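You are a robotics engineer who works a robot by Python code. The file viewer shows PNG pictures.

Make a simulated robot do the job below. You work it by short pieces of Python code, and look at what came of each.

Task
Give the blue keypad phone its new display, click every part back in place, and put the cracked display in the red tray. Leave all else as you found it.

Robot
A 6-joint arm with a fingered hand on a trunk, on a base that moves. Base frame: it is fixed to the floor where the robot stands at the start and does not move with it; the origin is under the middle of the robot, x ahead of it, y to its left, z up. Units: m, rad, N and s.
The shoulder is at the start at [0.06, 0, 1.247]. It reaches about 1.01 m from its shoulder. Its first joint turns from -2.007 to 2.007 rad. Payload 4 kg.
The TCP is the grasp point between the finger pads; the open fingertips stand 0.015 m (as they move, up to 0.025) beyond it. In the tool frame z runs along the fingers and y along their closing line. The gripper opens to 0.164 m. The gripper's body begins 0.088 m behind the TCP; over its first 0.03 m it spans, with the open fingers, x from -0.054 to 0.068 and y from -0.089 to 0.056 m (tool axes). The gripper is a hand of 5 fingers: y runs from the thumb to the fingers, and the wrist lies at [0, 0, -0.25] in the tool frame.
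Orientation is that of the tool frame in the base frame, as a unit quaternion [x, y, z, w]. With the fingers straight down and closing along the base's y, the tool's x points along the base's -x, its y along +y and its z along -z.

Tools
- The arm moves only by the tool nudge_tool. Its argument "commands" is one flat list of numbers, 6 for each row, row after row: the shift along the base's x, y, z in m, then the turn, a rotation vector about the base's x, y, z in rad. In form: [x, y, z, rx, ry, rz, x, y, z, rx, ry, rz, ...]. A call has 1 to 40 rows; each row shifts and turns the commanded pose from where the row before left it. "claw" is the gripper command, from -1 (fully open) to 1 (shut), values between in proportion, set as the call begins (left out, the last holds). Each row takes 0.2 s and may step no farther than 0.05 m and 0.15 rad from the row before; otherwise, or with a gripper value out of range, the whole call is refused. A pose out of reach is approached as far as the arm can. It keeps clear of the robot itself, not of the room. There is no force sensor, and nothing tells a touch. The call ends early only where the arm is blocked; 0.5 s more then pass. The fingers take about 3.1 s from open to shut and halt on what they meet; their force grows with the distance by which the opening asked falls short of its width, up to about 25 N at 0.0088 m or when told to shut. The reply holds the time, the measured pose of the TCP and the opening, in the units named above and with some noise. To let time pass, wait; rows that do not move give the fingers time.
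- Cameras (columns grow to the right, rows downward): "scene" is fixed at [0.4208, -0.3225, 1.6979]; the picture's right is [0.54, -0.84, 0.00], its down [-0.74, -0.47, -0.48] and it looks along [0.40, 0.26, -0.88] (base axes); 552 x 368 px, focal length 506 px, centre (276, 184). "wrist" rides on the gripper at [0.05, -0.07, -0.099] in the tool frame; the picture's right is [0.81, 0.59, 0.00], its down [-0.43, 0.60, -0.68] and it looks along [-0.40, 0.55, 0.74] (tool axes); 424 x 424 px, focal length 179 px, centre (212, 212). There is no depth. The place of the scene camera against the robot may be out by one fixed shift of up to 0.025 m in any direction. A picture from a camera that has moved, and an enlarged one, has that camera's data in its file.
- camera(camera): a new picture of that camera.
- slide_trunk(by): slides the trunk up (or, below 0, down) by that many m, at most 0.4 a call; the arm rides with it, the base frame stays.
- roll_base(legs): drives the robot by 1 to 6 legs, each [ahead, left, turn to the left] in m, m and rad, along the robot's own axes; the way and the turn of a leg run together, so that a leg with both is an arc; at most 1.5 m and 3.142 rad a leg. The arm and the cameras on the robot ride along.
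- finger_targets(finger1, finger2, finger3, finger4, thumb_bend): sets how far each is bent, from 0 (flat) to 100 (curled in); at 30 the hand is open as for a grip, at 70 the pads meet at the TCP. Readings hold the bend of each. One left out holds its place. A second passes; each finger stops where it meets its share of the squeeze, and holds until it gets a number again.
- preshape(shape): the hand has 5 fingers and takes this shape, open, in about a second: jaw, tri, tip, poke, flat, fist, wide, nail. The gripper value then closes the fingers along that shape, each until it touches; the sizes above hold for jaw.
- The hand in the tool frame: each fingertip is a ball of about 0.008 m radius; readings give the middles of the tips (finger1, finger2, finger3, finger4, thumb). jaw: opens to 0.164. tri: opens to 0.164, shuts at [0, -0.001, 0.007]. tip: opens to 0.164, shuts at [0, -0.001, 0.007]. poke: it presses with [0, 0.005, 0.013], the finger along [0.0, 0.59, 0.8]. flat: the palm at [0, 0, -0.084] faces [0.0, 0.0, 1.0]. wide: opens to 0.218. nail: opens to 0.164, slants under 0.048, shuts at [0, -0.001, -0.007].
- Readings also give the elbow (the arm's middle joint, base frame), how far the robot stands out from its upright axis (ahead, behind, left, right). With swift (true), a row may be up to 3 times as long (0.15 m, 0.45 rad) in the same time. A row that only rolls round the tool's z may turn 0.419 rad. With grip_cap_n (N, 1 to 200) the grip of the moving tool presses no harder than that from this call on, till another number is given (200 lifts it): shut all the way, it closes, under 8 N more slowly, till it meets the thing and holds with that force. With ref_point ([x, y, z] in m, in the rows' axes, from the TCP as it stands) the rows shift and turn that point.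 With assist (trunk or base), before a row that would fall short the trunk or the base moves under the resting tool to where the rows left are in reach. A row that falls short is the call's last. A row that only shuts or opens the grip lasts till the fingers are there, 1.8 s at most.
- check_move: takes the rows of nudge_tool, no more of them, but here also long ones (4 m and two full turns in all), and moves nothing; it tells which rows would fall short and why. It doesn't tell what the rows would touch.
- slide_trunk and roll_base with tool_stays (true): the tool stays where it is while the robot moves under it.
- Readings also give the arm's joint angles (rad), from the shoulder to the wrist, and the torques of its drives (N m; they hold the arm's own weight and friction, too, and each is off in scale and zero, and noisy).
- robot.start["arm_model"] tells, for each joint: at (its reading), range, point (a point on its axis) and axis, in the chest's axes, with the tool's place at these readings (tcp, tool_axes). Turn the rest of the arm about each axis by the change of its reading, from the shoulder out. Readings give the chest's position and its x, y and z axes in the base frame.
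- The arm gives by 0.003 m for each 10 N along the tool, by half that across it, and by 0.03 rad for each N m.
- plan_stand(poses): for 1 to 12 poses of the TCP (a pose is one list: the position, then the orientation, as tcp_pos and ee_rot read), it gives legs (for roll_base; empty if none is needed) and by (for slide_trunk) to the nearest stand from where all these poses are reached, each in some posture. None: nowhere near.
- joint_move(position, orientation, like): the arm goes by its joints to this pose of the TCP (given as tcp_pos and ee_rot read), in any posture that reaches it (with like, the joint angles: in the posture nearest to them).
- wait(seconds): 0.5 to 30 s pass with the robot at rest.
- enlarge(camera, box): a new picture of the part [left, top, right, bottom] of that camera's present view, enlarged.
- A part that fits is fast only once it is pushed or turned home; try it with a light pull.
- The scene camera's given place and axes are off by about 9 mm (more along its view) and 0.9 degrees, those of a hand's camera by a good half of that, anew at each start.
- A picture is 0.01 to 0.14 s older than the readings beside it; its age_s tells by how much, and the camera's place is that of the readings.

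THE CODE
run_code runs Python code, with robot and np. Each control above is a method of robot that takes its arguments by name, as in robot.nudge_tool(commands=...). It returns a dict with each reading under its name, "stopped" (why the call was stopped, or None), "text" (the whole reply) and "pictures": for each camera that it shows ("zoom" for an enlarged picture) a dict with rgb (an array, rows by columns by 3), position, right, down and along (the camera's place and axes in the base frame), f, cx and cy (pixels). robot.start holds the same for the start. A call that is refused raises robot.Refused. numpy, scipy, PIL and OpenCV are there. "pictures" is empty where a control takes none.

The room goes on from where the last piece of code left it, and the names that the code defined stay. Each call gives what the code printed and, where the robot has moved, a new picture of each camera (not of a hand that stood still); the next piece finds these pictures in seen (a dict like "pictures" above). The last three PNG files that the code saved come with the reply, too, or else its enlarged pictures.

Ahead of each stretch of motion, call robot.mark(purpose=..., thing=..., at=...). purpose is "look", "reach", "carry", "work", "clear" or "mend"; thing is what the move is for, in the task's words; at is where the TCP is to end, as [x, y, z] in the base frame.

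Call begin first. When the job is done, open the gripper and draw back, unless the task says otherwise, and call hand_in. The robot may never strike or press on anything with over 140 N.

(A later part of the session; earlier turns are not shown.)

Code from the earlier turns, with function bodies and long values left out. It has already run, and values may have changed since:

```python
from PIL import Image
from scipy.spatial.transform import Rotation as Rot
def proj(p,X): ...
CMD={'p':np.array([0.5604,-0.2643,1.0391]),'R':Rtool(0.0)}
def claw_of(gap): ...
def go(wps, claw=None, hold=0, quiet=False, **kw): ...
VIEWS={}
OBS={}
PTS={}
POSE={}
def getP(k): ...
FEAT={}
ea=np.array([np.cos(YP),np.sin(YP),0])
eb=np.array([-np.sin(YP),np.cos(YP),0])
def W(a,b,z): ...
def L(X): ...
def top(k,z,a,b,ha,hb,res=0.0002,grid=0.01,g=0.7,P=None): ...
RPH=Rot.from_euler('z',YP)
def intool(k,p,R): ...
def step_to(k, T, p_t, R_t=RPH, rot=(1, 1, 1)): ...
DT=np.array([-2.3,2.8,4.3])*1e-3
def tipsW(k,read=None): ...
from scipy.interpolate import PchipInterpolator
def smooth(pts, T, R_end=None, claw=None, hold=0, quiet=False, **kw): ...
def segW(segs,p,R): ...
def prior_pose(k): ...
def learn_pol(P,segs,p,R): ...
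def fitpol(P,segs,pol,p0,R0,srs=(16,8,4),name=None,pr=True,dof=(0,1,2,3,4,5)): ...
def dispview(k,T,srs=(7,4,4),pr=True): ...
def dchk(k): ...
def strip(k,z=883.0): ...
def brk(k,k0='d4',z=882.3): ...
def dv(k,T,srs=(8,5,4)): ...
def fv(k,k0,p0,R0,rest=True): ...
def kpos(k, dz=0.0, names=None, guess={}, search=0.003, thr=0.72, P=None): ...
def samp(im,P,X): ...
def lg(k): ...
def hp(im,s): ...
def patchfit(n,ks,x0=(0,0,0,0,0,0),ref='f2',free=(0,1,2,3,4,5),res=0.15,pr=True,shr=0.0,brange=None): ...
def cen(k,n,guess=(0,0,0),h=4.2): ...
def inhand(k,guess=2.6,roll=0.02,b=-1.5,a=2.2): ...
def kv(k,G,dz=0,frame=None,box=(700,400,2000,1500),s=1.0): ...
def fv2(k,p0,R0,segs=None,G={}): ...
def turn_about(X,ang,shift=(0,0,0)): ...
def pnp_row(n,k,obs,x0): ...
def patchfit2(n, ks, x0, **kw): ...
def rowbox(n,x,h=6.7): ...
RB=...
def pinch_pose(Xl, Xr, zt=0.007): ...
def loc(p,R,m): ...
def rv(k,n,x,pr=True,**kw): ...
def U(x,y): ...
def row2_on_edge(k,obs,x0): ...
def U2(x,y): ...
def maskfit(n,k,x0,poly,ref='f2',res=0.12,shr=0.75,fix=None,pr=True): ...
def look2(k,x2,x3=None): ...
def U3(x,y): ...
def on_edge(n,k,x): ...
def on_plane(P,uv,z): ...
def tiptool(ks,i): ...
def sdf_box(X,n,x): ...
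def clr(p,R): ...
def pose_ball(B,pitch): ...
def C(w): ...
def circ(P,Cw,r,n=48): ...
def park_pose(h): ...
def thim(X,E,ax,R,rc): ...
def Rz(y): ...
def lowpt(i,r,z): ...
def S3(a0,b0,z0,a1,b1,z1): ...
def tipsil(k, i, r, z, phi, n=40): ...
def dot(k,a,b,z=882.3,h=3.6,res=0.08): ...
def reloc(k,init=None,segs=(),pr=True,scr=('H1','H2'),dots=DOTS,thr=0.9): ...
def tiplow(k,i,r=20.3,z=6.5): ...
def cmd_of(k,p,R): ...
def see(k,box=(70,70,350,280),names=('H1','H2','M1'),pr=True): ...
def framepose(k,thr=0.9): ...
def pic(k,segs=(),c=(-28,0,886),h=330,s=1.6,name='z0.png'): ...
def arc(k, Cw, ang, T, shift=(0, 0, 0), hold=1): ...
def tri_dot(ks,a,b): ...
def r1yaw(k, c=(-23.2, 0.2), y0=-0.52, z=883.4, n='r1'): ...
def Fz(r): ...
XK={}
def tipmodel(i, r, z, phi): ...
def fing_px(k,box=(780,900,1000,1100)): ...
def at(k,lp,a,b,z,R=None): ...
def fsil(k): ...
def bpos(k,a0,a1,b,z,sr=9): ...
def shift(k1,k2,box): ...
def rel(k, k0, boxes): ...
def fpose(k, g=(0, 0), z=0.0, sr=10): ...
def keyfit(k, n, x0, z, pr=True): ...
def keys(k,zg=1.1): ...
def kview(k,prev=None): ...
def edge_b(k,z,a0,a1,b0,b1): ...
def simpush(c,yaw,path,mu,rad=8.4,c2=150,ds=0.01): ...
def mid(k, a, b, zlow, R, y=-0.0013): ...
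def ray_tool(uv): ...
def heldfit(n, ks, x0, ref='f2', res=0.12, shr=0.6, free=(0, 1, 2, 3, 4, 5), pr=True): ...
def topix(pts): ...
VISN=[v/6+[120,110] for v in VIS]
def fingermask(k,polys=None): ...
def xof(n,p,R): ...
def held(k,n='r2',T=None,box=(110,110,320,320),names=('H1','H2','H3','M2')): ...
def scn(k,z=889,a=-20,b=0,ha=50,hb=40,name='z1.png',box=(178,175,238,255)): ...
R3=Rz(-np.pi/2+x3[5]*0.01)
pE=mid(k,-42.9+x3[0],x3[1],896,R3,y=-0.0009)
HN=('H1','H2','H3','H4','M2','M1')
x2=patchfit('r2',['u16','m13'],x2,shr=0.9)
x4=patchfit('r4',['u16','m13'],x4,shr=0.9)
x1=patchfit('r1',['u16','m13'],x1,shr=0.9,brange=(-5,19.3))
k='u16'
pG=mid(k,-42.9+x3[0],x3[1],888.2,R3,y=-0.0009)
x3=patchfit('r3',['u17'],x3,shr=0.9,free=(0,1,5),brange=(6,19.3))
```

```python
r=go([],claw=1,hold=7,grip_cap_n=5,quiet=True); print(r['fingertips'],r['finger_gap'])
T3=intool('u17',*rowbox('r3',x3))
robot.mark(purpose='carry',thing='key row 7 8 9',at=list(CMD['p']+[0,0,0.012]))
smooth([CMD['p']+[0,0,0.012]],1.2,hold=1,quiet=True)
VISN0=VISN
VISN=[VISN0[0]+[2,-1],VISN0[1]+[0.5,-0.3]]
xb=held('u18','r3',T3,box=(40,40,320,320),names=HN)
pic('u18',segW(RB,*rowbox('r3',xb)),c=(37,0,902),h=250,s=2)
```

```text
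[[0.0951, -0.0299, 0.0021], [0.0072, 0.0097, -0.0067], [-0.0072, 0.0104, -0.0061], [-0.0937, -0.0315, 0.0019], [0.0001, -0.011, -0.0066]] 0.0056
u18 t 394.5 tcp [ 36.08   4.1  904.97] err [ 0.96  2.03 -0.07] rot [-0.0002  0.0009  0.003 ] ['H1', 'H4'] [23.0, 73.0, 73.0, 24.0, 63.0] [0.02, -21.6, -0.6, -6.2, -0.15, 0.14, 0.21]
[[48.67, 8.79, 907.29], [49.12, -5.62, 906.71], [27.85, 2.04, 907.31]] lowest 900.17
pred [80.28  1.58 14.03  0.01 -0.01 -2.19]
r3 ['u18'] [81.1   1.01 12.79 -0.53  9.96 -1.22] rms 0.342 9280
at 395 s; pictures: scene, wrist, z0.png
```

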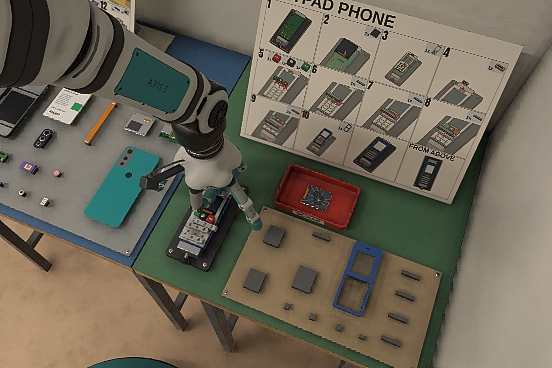

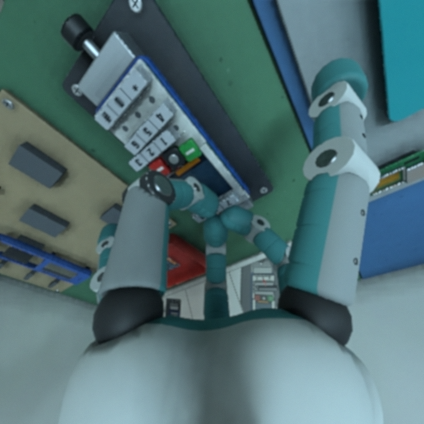

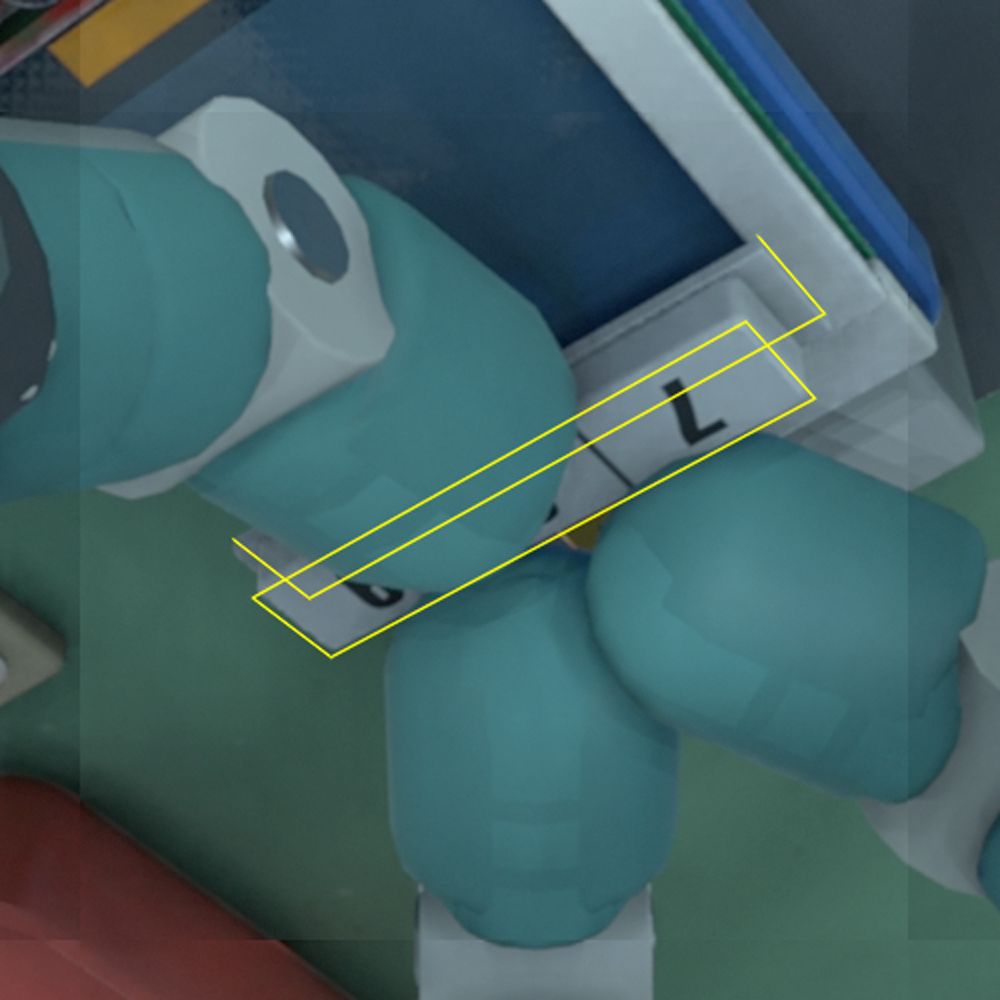

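```python
u0=proj(getP('u18'),W(37,0,902)).astype(int)-250
VISN=[(np.array(v)/2.0+u0)/6+[40,40] for v in ([(585,200),(900,200),(850,440),(760,425),(680,440),(610,490),(585,535),(545,540),(575,480),(588,400)],[(200,500),(300,555),(360,585),(420,600),(385,640),(378,760),(200,760)])]
for dz,ry in ((12.8,10),(14,0),(13,0)):
    xb=heldfit('r3','u18',[80.8,1.3,dz,0,ry,-1.5])
pic('u18',segW(RB,*rowbox('r3',xb)),c=(37,0,902),h=250,s=2)
```

```text
r3 ['u18'] [80.81  1.18 13.1   0.12  7.19 -0.94] rms 0.197 9697
r3 ['u18'] [80.79  1.19 13.11  0.15  7.06 -0.92] rms 0.197 9705
r3 ['u18'] [80.97  1.07 12.89 -0.21  7.42 -1.18] rms 0.196 9708
at 395 s; pictures: z0.png
```

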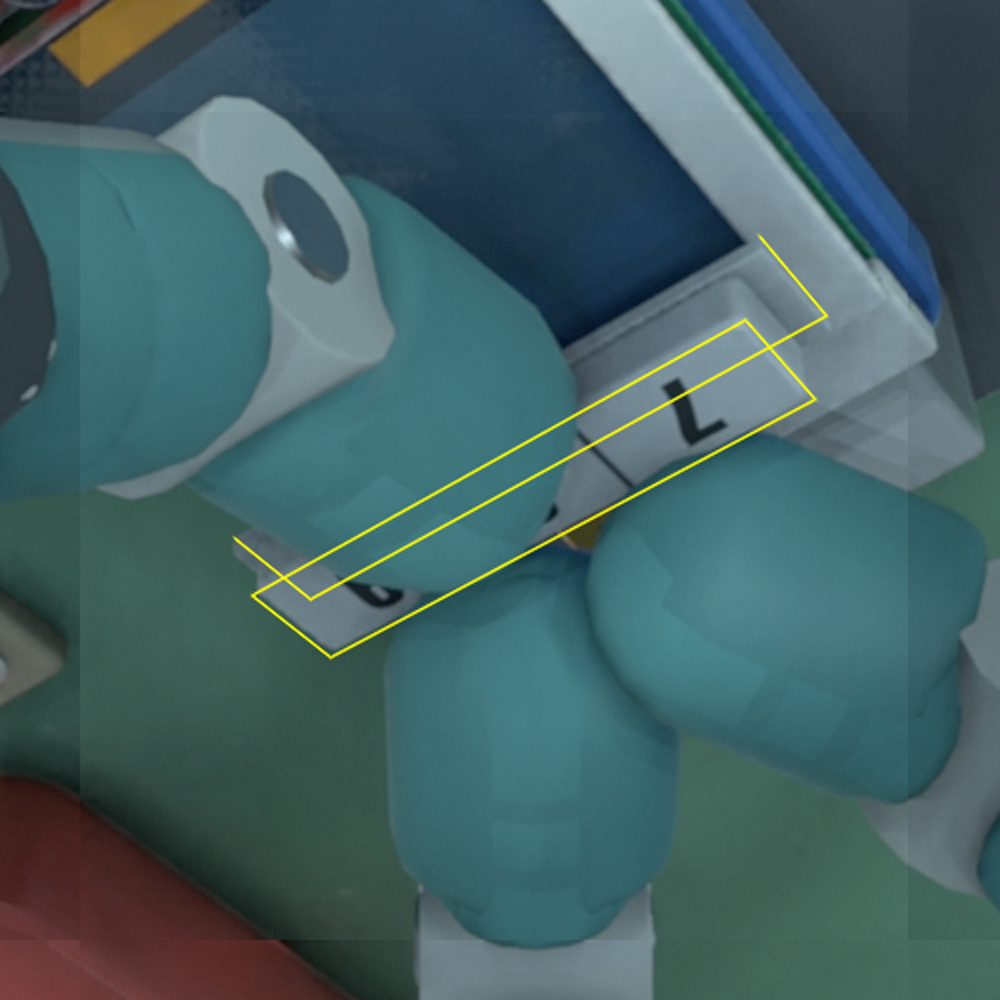

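```python
xb=heldfit('r3','u18',[80.8,1.3,13.1,0,7,-1.0],pr=False)
T3=intool('u18',*rowbox('r3',xb))
pC,RC=step_to('u18',T3,W(-42.9,0.2,898.6),RPH*Rot.from_rotvec([0,0,0.012]),rot=(0,0,1))
robot.mark(purpose='carry',thing='key row 7 8 9',at=list(pC+[0,0,-0.005]))
p0=CMD['p']
smooth([0.5*(p0+pC)+[0,0,0.003],pC+[0,0,0.002]+0.005*ea,pC],2.2,R_end=RC,hold=1,quiet=True)
xb=held('u19','r3',T3,box=(60,90,320,320),names=HN)
pic('u19',segW(RB,*rowbox('r3',xb)),c=(-43,0,895),h=300,s=1.7)
scn('m14',z=890.1,a=-35,ha=35)
```

```text
u19 t 397.0 tcp [-45.22   1.89 902.17] err [-0.24 -0.32 -0.09] rot [-0.0002  0.      0.0008] ['H1', 'H2'] [23.0, 74.0, 74.0, 24.0, 63.0] [-0.04, -18.63, -0.5, -4.8, -0.2, 0.03, 0.2]
[[-33.39, 6.87, 904.91], [-32.62, -6.03, 904.9], [-53.41, -0.29, 904.52]] lowest 897.37
pred [-0.44 -0.99 10.3   0.22  7.34  0.56]
r3 ['u19'] [ -2.26  -0.83   9.13   7.39 -10.33   2.89] rms 0.139 8027
at 397 s; pictures: scene, wrist, z0.png, z1.png
```

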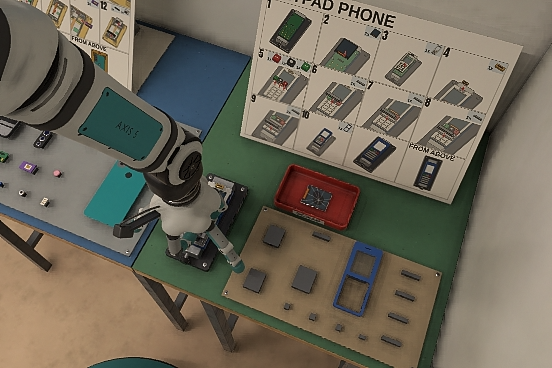

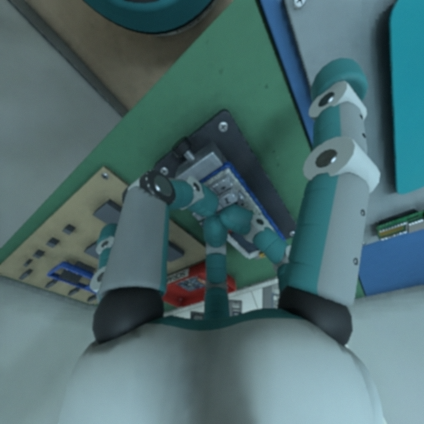

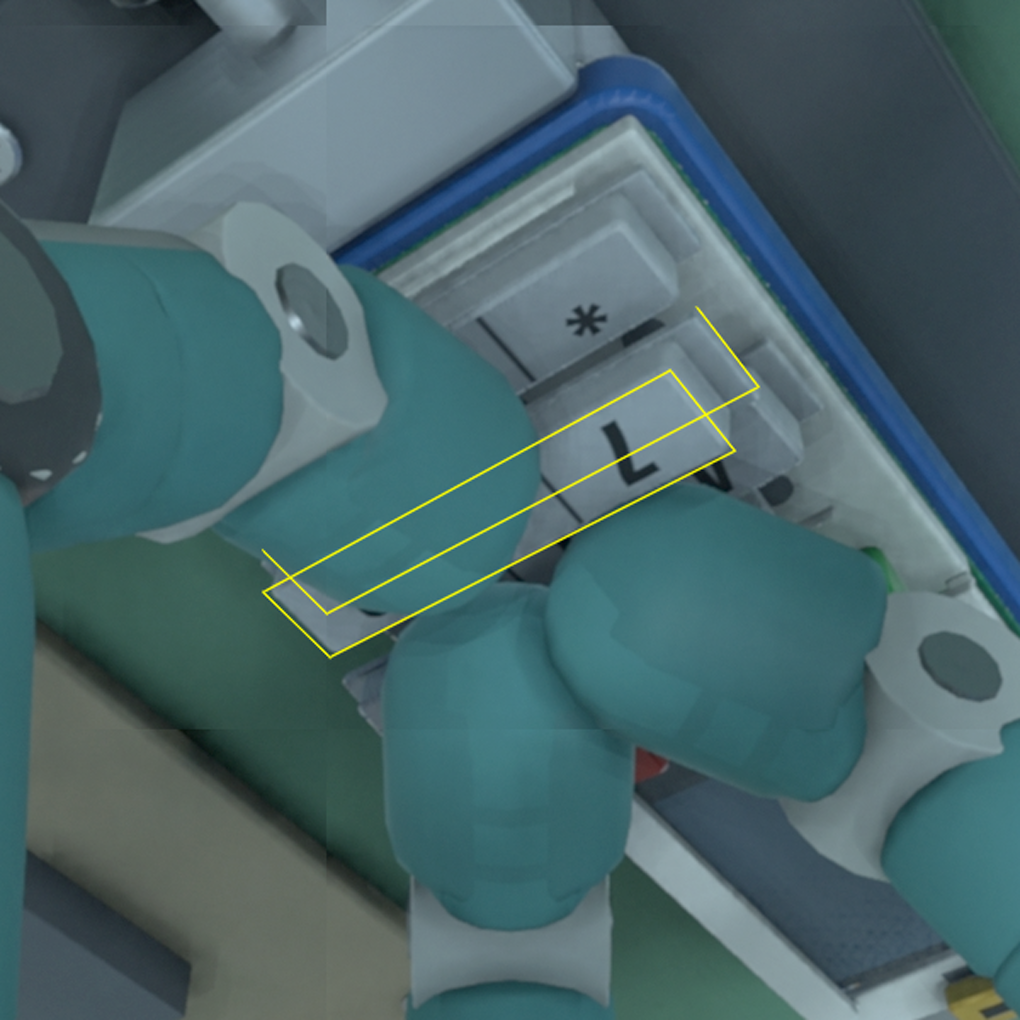

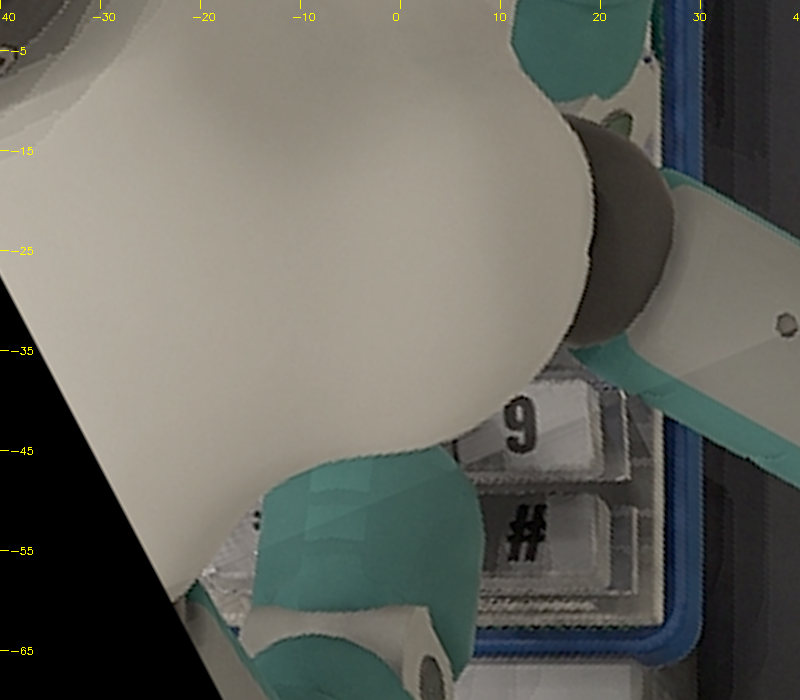

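```python
T3=intool('u19',*rowbox('r3',xb))
p0=CMD['p']; d=0.0016*ea+0.0010*eb
robot.mark(purpose='carry',thing='key row 7 8 9',at=list(p0+d+[0,0,-0.0062]))
go([(p0+d+[0,0,-0.0003],None,0.003),(p0+d+[0,0,-0.001],None,0.003),(p0+d+[0,0,-0.0055],None,0.0023),(p0+d+[0,0,-0.0061],None,0.002)],quiet=True)
xb=held('u20','r3',T3,box=(60,90,320,320),names=HN)
pic('u20',segW(RB,*rowbox('r3',xb)),c=(-43,0,892),h=300,s=1.7)
scn('m15',z=890.1,a=-35,ha=35)
```

```text
u20 t 398.3 tcp [-44.     2.95 896.23] err [0.82 0.71 0.12] rot [ 0.0001 -0.     -0.0001] ['H2'] [23.0, 74.0, 74.0, 24.0, 63.0] [-0.03, -18.3, -0.64, -4.39, -0.18, 0.06, 0.22]
[[-32.78, 7.12, 898.67], [-31.41, -4.99, 898.95], [-52.19, 0.77, 898.57]] lowest 891.43
pred [ -1.04   0.23   3.18   7.42 -10.34   2.8 ]
r3 ['u20'] [-0.77  0.13  3.15  7.61 -8.87  1.86] rms 0.147 8043
at 398 s; pictures: scene, wrist, z0.png, z1.png
```

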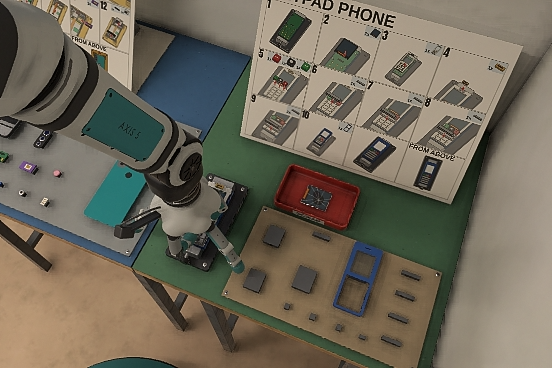

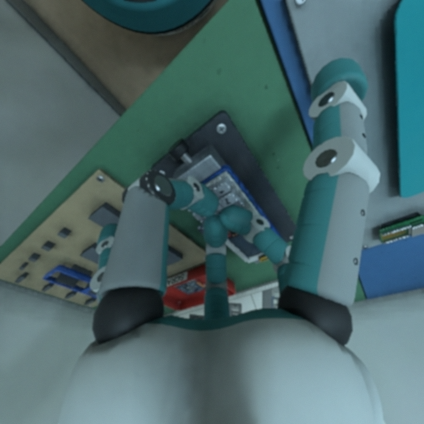

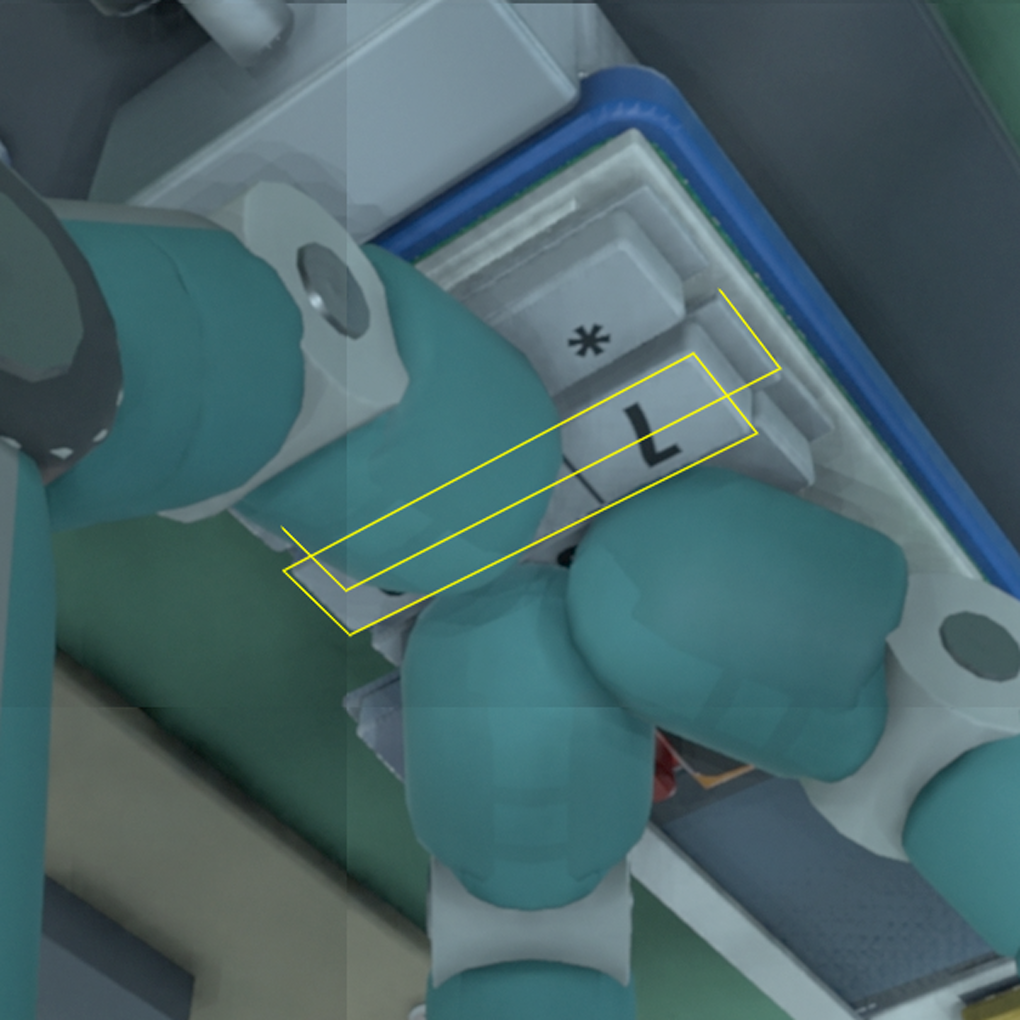

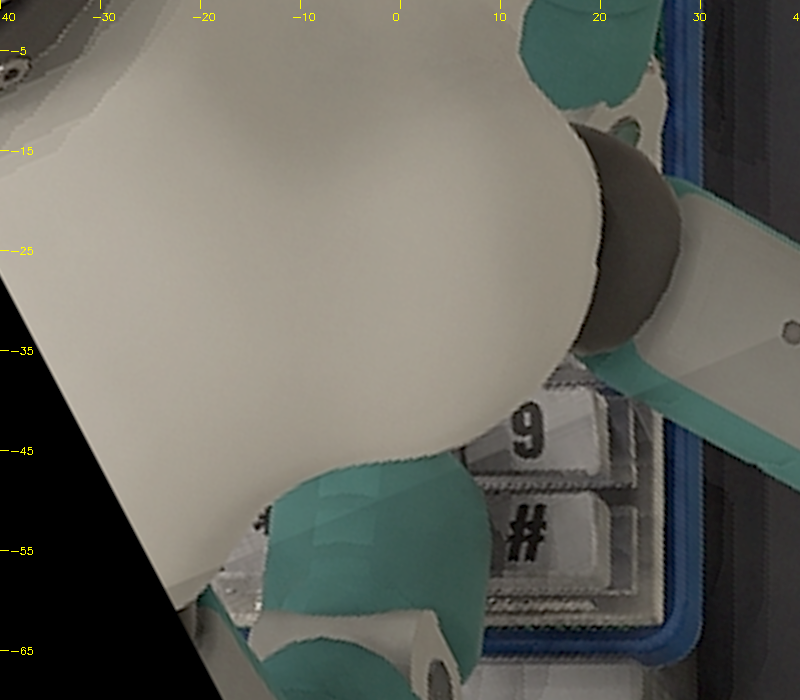

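```python
k='u20'
robot.mark(purpose='clear',thing='key row 7 8 9',at=list(CMD['p']+[0,0,0.018]))
go([(CMD['p']+0.0003*ea,None,0.001)],claw=claw_of(0.020),hold=3,quiet=True)
R4=Rz(-np.pi/2); E=POSE[k][1]*VIEWS[k]['cmd'][1].inv()
rr=0.055; bl2=DT+np.array([0.588*rr,0.809*rr,0.0068])
pA=at(k,bl2,12,13.5,903,E*R4); p0=CMD['p']
smooth([p0+[0,0,0.008],p0+[0,0,0.019]+0.2*(pA-p0)*[1,1,0]],1.2,quiet=True,grip_cap_n=25)
robot.mark(purpose='mend',thing='green key',at=list(at(k,bl2,4,13.5,893.6,E*R4)))
smooth([pA+[0,0,0.004],pA],1.8,R_end=R4,claw=claw_of(0.094),hold=1,quiet=True)
see('u21',box=(60,90,340,320),names=HN); print(tipsW('u21').tolist(),VIEWS['u21']['read']['fingertips'])
Image.fromarray(top('u21',890.1,-25,0,40,35,res=0.00008,grid=0.01)).save('z0.png')
```

```text
u21 t 403.6 tcp [-35.25 -16.59 914.24] err [-0.38 -0.11 -0.07] rot [-0.  0.  0.] ['H2'] [8.0, 47.0, 47.0, 0.0, 47.0] [0.09, -19.51, -0.57, -4.8, -0.13, -0.03, 0.17]
[[-68.56, 89.89, 917.48], [11.76, 12.09, 902.68], [11.49, -51.51, 903.05], [-70.21, -131.51, 921.27], [-87.51, -18.15, 904.63]] [[0.1087, -0.0364, -0.0073], [0.0311, 0.0442, 0.007], [-0.0325, 0.0441, 0.0066], [-0.1127, -0.0375, -0.0112], [0.0006, -0.055, 0.0056]]
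at 404 s; pictures: scene, wrist, z0.png
```

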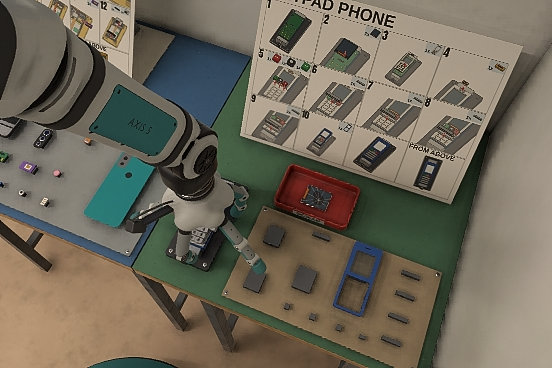

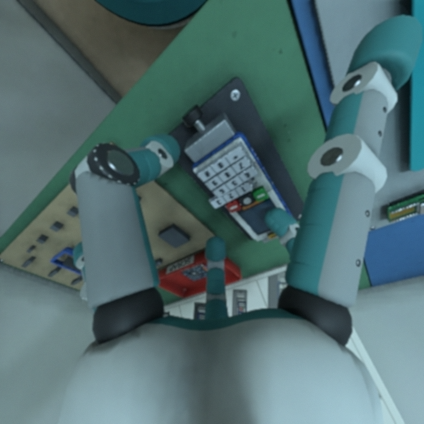

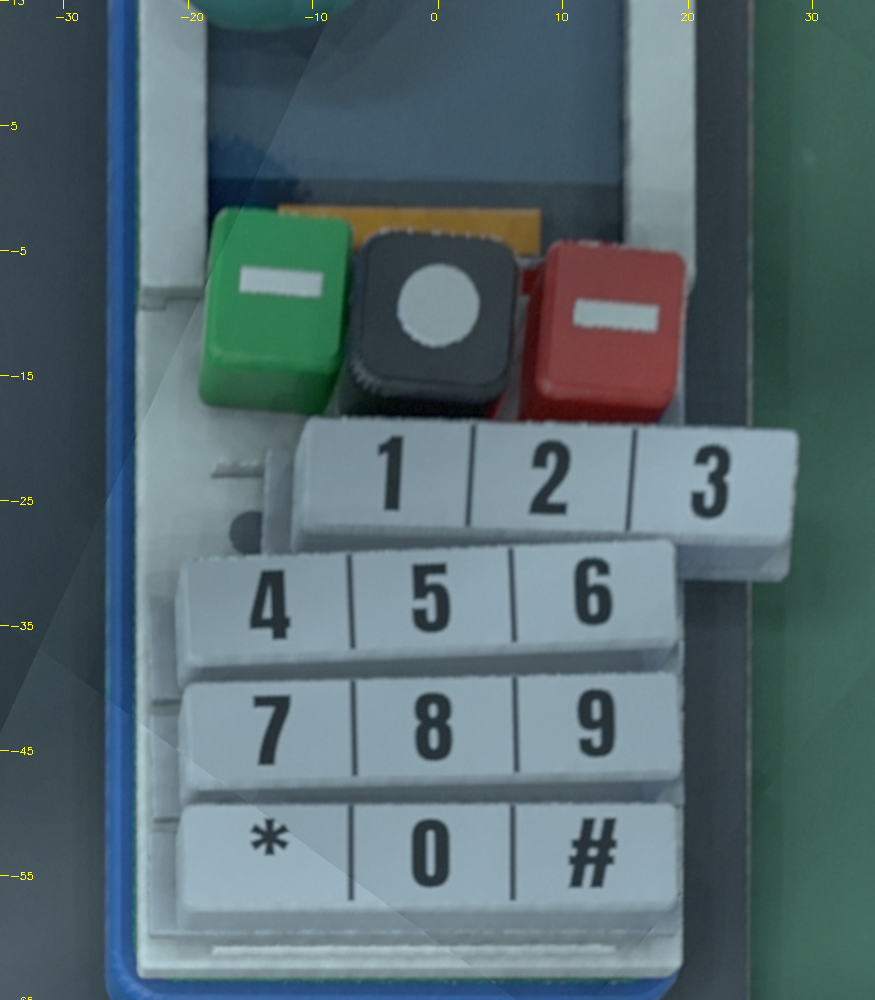

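```python
x1=patchfit('r1',['u16','u21'],x1,shr=0.9,brange=(-5,19.3)); x2=patchfit('r2',['u16','u21'],x2,shr=0.9); x4=patchfit('r4',['u16','u21'],x4,shr=0.9)
x3=patchfit('r3',['u21'],[0,0.3,1.1,0,0,2],shr=0.9); 
for n,x in (('r2',x2),('r4',x4)): patchfit(n,['u21'],x,shr=0.9)
xg=patchfit('green',['u17','u21'],[3.2,-1,0,0,0,-5],shr=0.9)
xk=patchfit('black',['u16','u21'],[0.3,0,1,0,0,0],shr=0.9,free=(0,1,2))
XK['green']=xg.copy(); XK['black'][5]=-5; XK['red'][5]=-5; keys('u21',zg=xg[2])
Image.fromarray(top('u17',889.1,-7,10,12,14,res=0.00003,grid=0.005)).save('z0.png')
```

```text
r1 ['u16', 'u21'] [ 0.59 -9.56 -0.74 -4.24 -7.52 -4.62] rms 0.37
r2 ['u16', 'u21'] [-0.03  0.52  0.97 -0.56  0.81  4.4 ] rms 0.21
r4 ['u16', 'u21'] [ 0.04  0.34  0.38 -0.8  -0.94  0.25] rms 0.35
r3 ['u21'] [-0.2   0.24  1.11 -0.71  1.59  1.98] rms 0.1
r2 ['u21'] [-0.11  0.51  1.21 -0.42  1.17  4.15] rms 0.11
r4 ['u21'] [-0.17  0.45  1.06 -0.79  1.92 -0.02] rms 0.11
green ['u17', 'u21'] [ 3.88 -1.45 -0.41  3.23 -6.28 -5.83] rms 0.34
black ['u16', 'u21'] [0.98 0.08 0.74 0.   0.   0.  ] rms 0.54
  green [ 3.87 -1.8  -0.41 -7.99]
  black [ 0.76 -0.15  1.15 -6.4 ]
  red [ 0.03 -0.21  1.1  -7.75]
at 404 s; pictures: z0.png
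```

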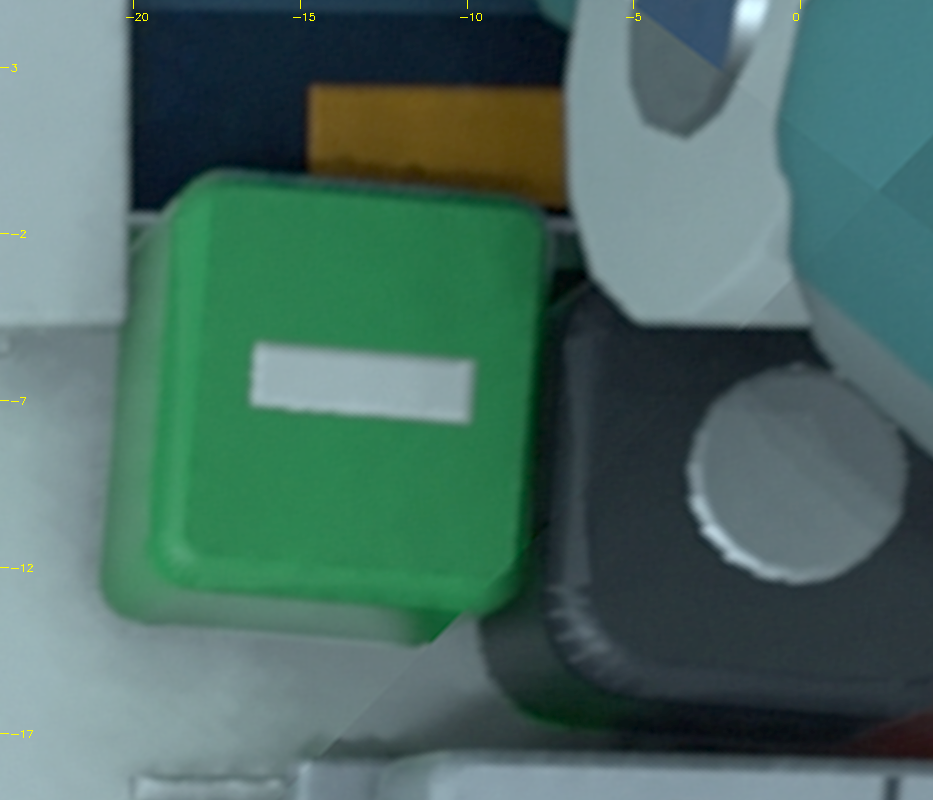

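```python
k='u21'; bl2=DT+np.array([0.0311,0.0442,0.007])
robot.mark(purpose='mend',thing='green key',at=list(at(k,bl2,4.3,13.6,893.3)))
smooth([at(k,bl2,11,12.3,896),at(k,bl2,9.3,12.3,893.2)],1.2,quiet=True)
smooth([at(k,bl2,7.5,12.5,893.2),at(k,bl2,4.5,13.6,893.3)],1.6,hold=1,quiet=True)
see('u22',box=(60,90,340,320),names=HN); print(tipsW('u22')[1],VIEWS['u22']['read']['fingertips'][1])
XK['green']=np.array([1.0,-0.5,0,0,0,-3]); keys('u22',zg=0)
Image.fromarray(top('u22',889.5,-10,5,18,26,res=0.00005,grid=0.005)).save('z0.png')
```

```text
u22 t 406.8 tcp [-41.44 -15.08 905.47] err [ 0.49 -0.03  0.12] rot [ 0. -0. -0.] ['H2'] [8.0, 47.0, 47.0, 0.0, 47.0] [0.12, -17.02, -0.5, -2.89, -0.15, 0.48, 0.02]
[  6.82  14.19 893.56] [0.0318, 0.0453, 0.0077]
  green [ 3.37 -1.64  0.   -7.52]
  black [ 0.67 -0.08  1.15 -6.  ]
  red [-0.03 -0.09  1.1  -7.79]
at 407 s; pictures: scene, wrist, z0.png
```

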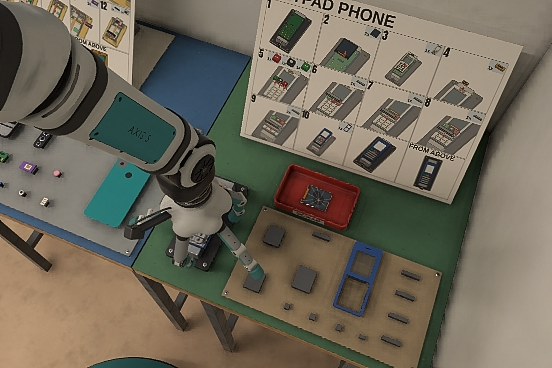

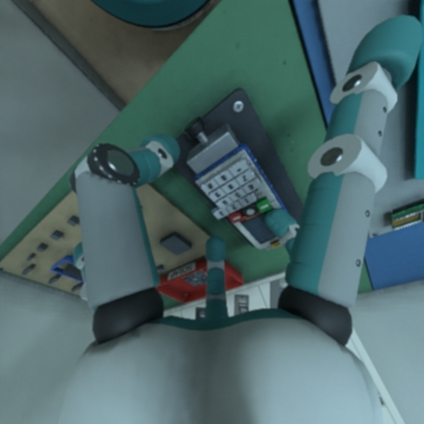

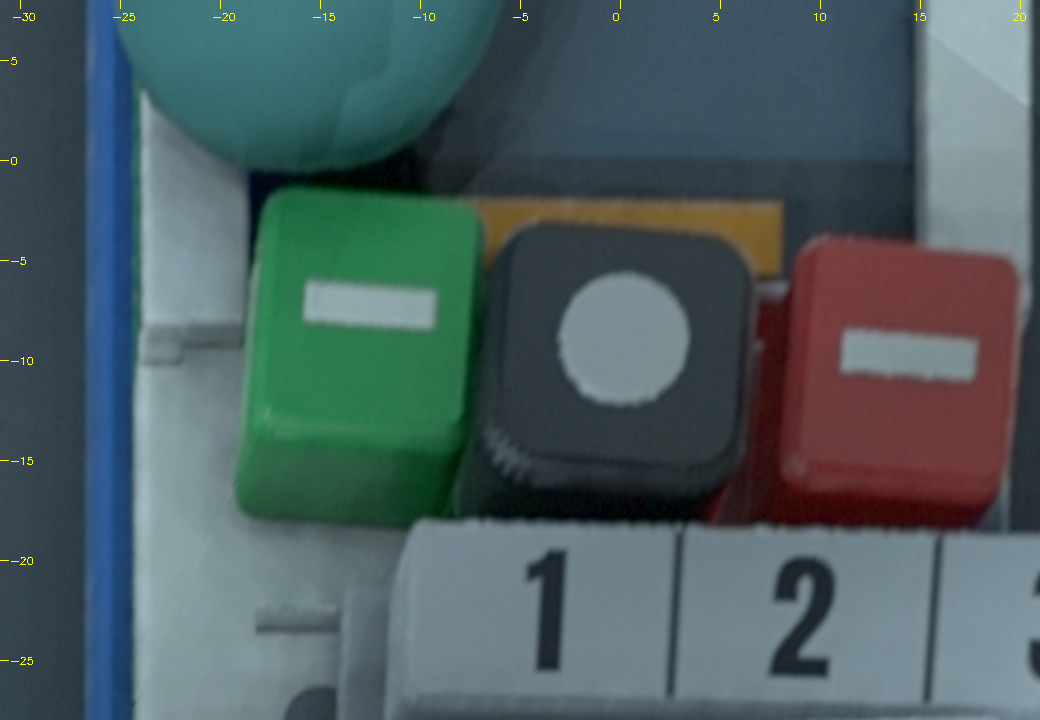

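```python
p0=CMD['p']
robot.mark(purpose='mend',thing='green key',at=list(p0+[0,0,0.0014]))
go([(p0+0.0012*ea-0.0004*eb+[0,0,0.0014],None,0.0007),(p0-0.0002*ea+[0,0,0.0014],None,0.0005)],hold=1,quiet=True)
see('u23',box=(60,90,340,320),names=HN); print(tipsW('u23')[1],VIEWS['u23']['read']['fingertips'][1])
XK['green']=np.array([1.5,-1.0,0,0,0,-3]); keys('u23',zg=0)
Image.fromarray(top('u23',889.5,-10,5,18,26,res=0.00005,grid=0.005)).save('z0.png')
```

```text
u23 t 408.3 tcp [-42.84 -15.13 906.49] err [0.21 0.02 0.05] rot [ 0. -0. -0.] ['H2'] [8.0, 47.0, 47.0, 0.0, 47.0] [0.05, -18.5, -0.29, -5.24, -0.11, 0.13, 0.16]
[  3.9   15.64 896.05] [0.0332, 0.0439, 0.0059]
  green [ 0.75 -1.74  0.   -3.2 ]
  black [ 0.97 -0.47  1.15 -3.6 ]
  red [ 0.38 -0.34  1.1  -7.68]
at 408 s; pictures: scene, wrist, z0.png
```

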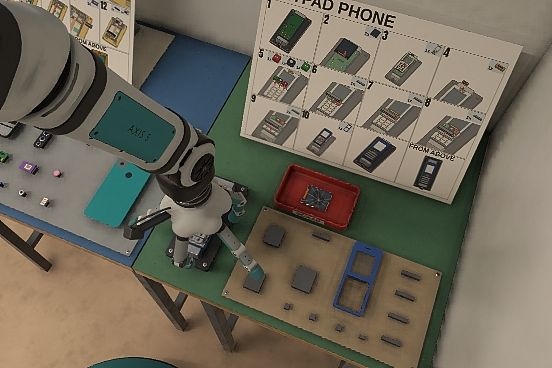

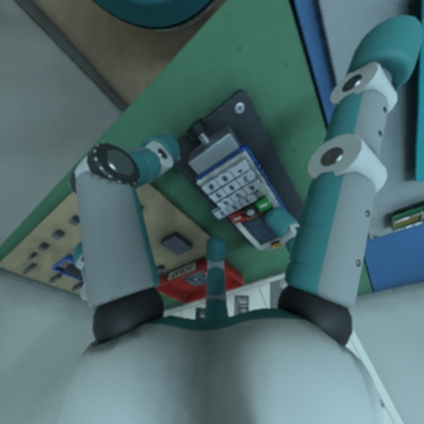

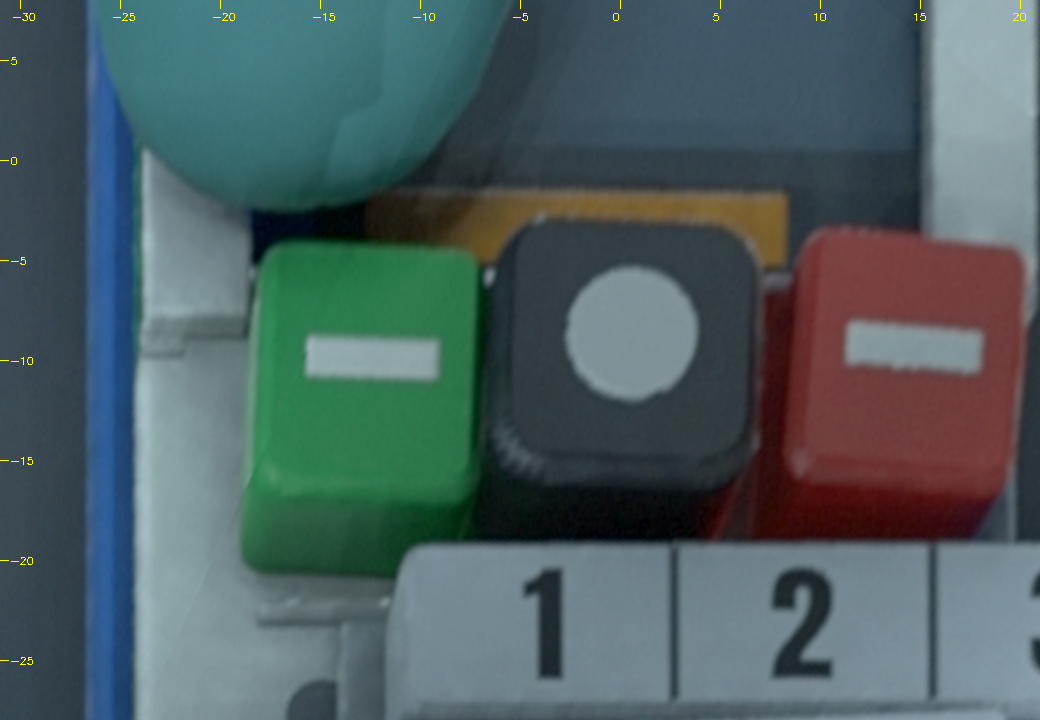

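```python
p0=CMD['p']
robot.mark(purpose='mend',thing='green key',at=list(p0-0.0007*ea+0.0018*eb))
go([(p0-0.0007*ea+0.0018*eb,None,0.0004)],hold=1,quiet=True)
see('u24',box=(60,90,340,320),names=HN); print(tipsW('u24')[1],VIEWS['u24']['read']['fingertips'][1])
XK['green']=np.array([0.2,-1.0,0,0,0,2]); keys('u24',zg=0)
Image.fromarray(top('u24',889.5,-10,5,18,26,res=0.00005,grid=0.005)).save('z0.png')
```

```text
u24 t 409.6 tcp [-44.09 -13.45 905.95] err [-0.01  0.69 -0.03] rot [ 0.0001 -0.     -0.    ] ['H2'] [8.0, 47.0, 47.0, 0.0, 47.0] [0.22, -19.08, -0.44, -4.79, -0.2, -0.03, 0.16]
[  2.44  16.22 895.12] [0.0321, 0.0437, 0.0063]
  green [ 0.12 -1.56  0.   -3.31]
  black [ 0.35 -0.21  1.15 -3.6 ]
  red [-0.25  0.02  1.1  -7.21]
at 410 s; pictures: scene, wrist, z0.png
```

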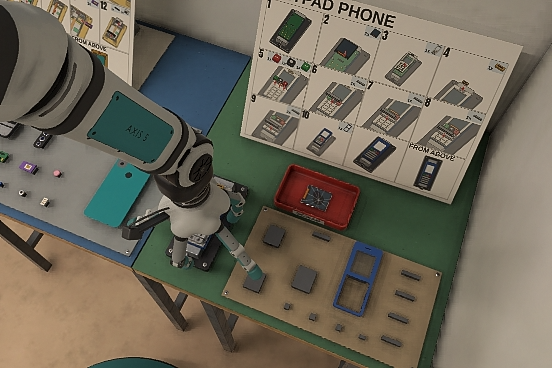

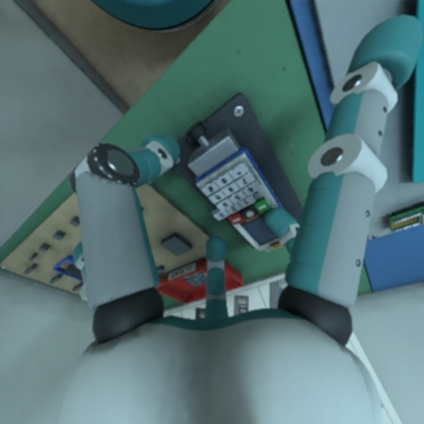

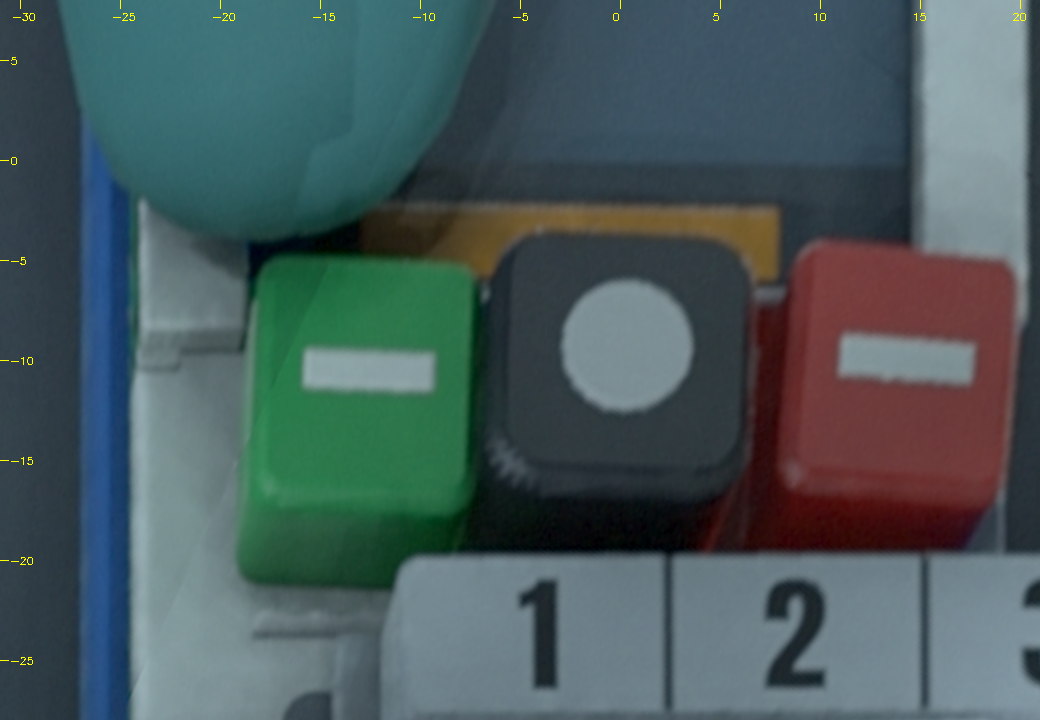

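```python
k='u24'; bl2=DT+np.array([0.0319,0.0439,0.0066])
R5=Rz(-0.63); E=POSE[k][1]*VIEWS[k]['cmd'][1].inv()
robot.mark(purpose='mend',thing='green key',at=list(at(k,bl2,-10,11.8,897,E*R5)))
def ballpath(k,bl,pts,T,R_end,hold=1,**kw):
    # the ball follows pts while the hand turns about it
    E=POSE[k][1]*VIEWS[k]['cmd'][1].inv(); R0=CMD['R']; rv=(R_end*R0.inv()).as_rotvec()
    b0=W(*pts[0])+(CMD['p']-at(k,bl,*pts[0],E*R0)); B=np.array([b0]+[W(*p) for p in pts])
    d=np.r_[0,np.cumsum(np.linalg.norm(np.diff(B,axis=0),axis=1)**0.6)]; sp=PchipInterpolator(d/d[-1],B)
    n=int(round(T/0.2)); s=0.5-0.5*np.cos(np.pi*np.arange(1,n+1)/n); w=[]
    for x in s:
        R=Rot.from_rotvec(rv*x)*R0; w.append((at(k,bl,*(L(sp(x))),E*R),R,0.0499))
    return go(w,hold=hold,quiet=True,**kw)
go([(CMD['p']+0.001*ea+[0,0,0.002],None,0.002),(CMD['p']+0.0015*ea+[0,0,0.007],None,0.003)],quiet=True)
ballpath(k,bl2,[(-2,14,904.5),(-9.7,12.0,903.5),(-9.9,11.9,901)],2.6,R5)
see('u25',box=(70,70,340,300),names=HN); print(tipsW('u25')[[1,2,4]],VIEWS['u25']['read']['fingertips'][1])
pic('u25',c=(-10,8,892),h=250,s=2)
```

```text
u25 t 413.8 tcp [-13.54 -43.44 911.38] err [0.87 0.14 0.14] rot [ 0.0005 -0.0011  0.0013] ['H1', 'H3', 'M2'] [8.0, 47.0, 47.0, 0.0, 47.0] [0.25, -19.41, -0.33, -5.38, -0.23, 0.1, 0.18]
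[[-10.4   11.71 900.85]
 [ 42.15 -25.87 900.46]
 [-42.79 -86.7  901.44]] [0.0321, 0.0437, 0.0063]
at 414 s; pictures: scene, wrist, z0.png
```

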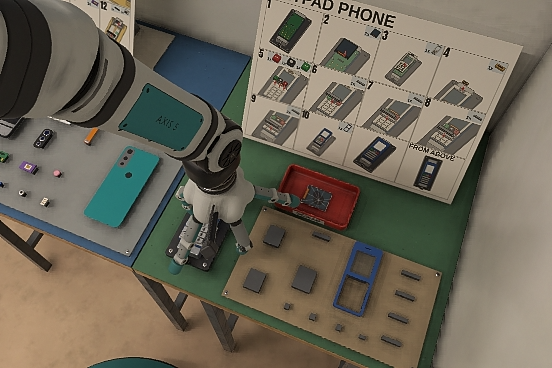

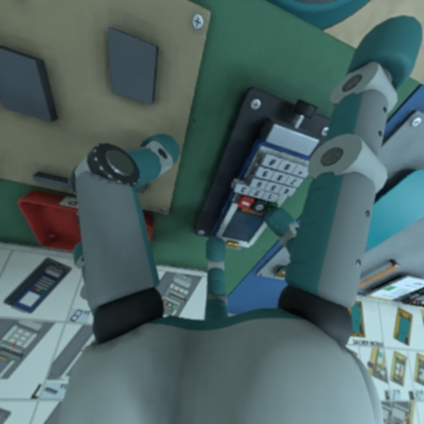

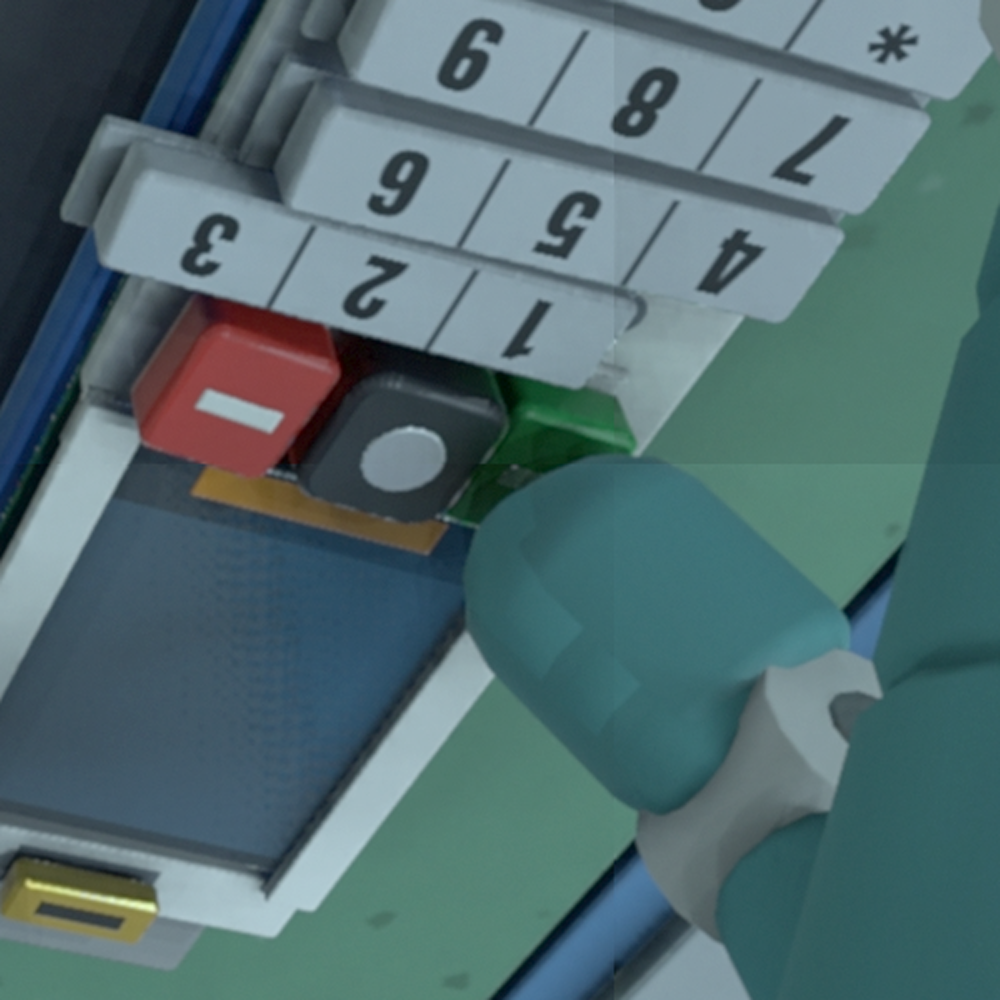

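```python
p0=CMD['p']
go([(p0+0.0004*ea+[0,0,-0.0028],None,0.001),(p0+0.0004*ea+[0,0,-0.0038],None,0.0005)],hold=1,quiet=True)
see('u26',box=(70,70,340,300),names=HN); print(tipsW('u26')[1],VIEWS['u26']['read']['fingertips'][1])
def gv(ks,z=889.1,a=-14,b=9): Image.fromarray(np.hstack([top(k,z,a,b,12,13,res=0.00005,grid=0.005,g=0.6) for k in ks])).save('z0.png')
p0=CMD['p']
go([(p0-0.0003*ea+0.0016*eb,None,0.0004)],hold=1,quiet=True)
see('u27',box=(70,70,340,300),names=HN); print(tipsW('u27')[1],VIEWS['u27']['read']['fingertips'][1])
gv(['u25','u26','u27'])
```

```text
u26 t 415.1 tcp [-13.19 -43.29 908.47] err [ 0.26  0.21 -0.37] rot [ 0.0008 -0.0009  0.0006] ['H1', 'H3', 'M2'] [8.0, 47.0, 47.0, 0.0, 47.0] [0.56, -18.94, -0.55, -5.49, -0.08, 0.02, 0.14]
[-10.03  11.89 898.09] [0.0321, 0.0437, 0.0063]
u27 t 416.4 tcp [-13.59 -42.66 908.52] err [ 0.19  0.4  -0.41] rot [ 0.0009 -0.0014  0.0025] ['H1', 'H3', 'M2'] [8.0, 48.0, 47.0, 0.0, 47.0] [-0.4, -19.49, -0.48, -4.78, -0.06, -0.01, 0.16]
[-10.39  12.52 898.16] [0.0321, 0.0437, 0.0063]
at 416 s; pictures: scene, wrist, z0.png
```

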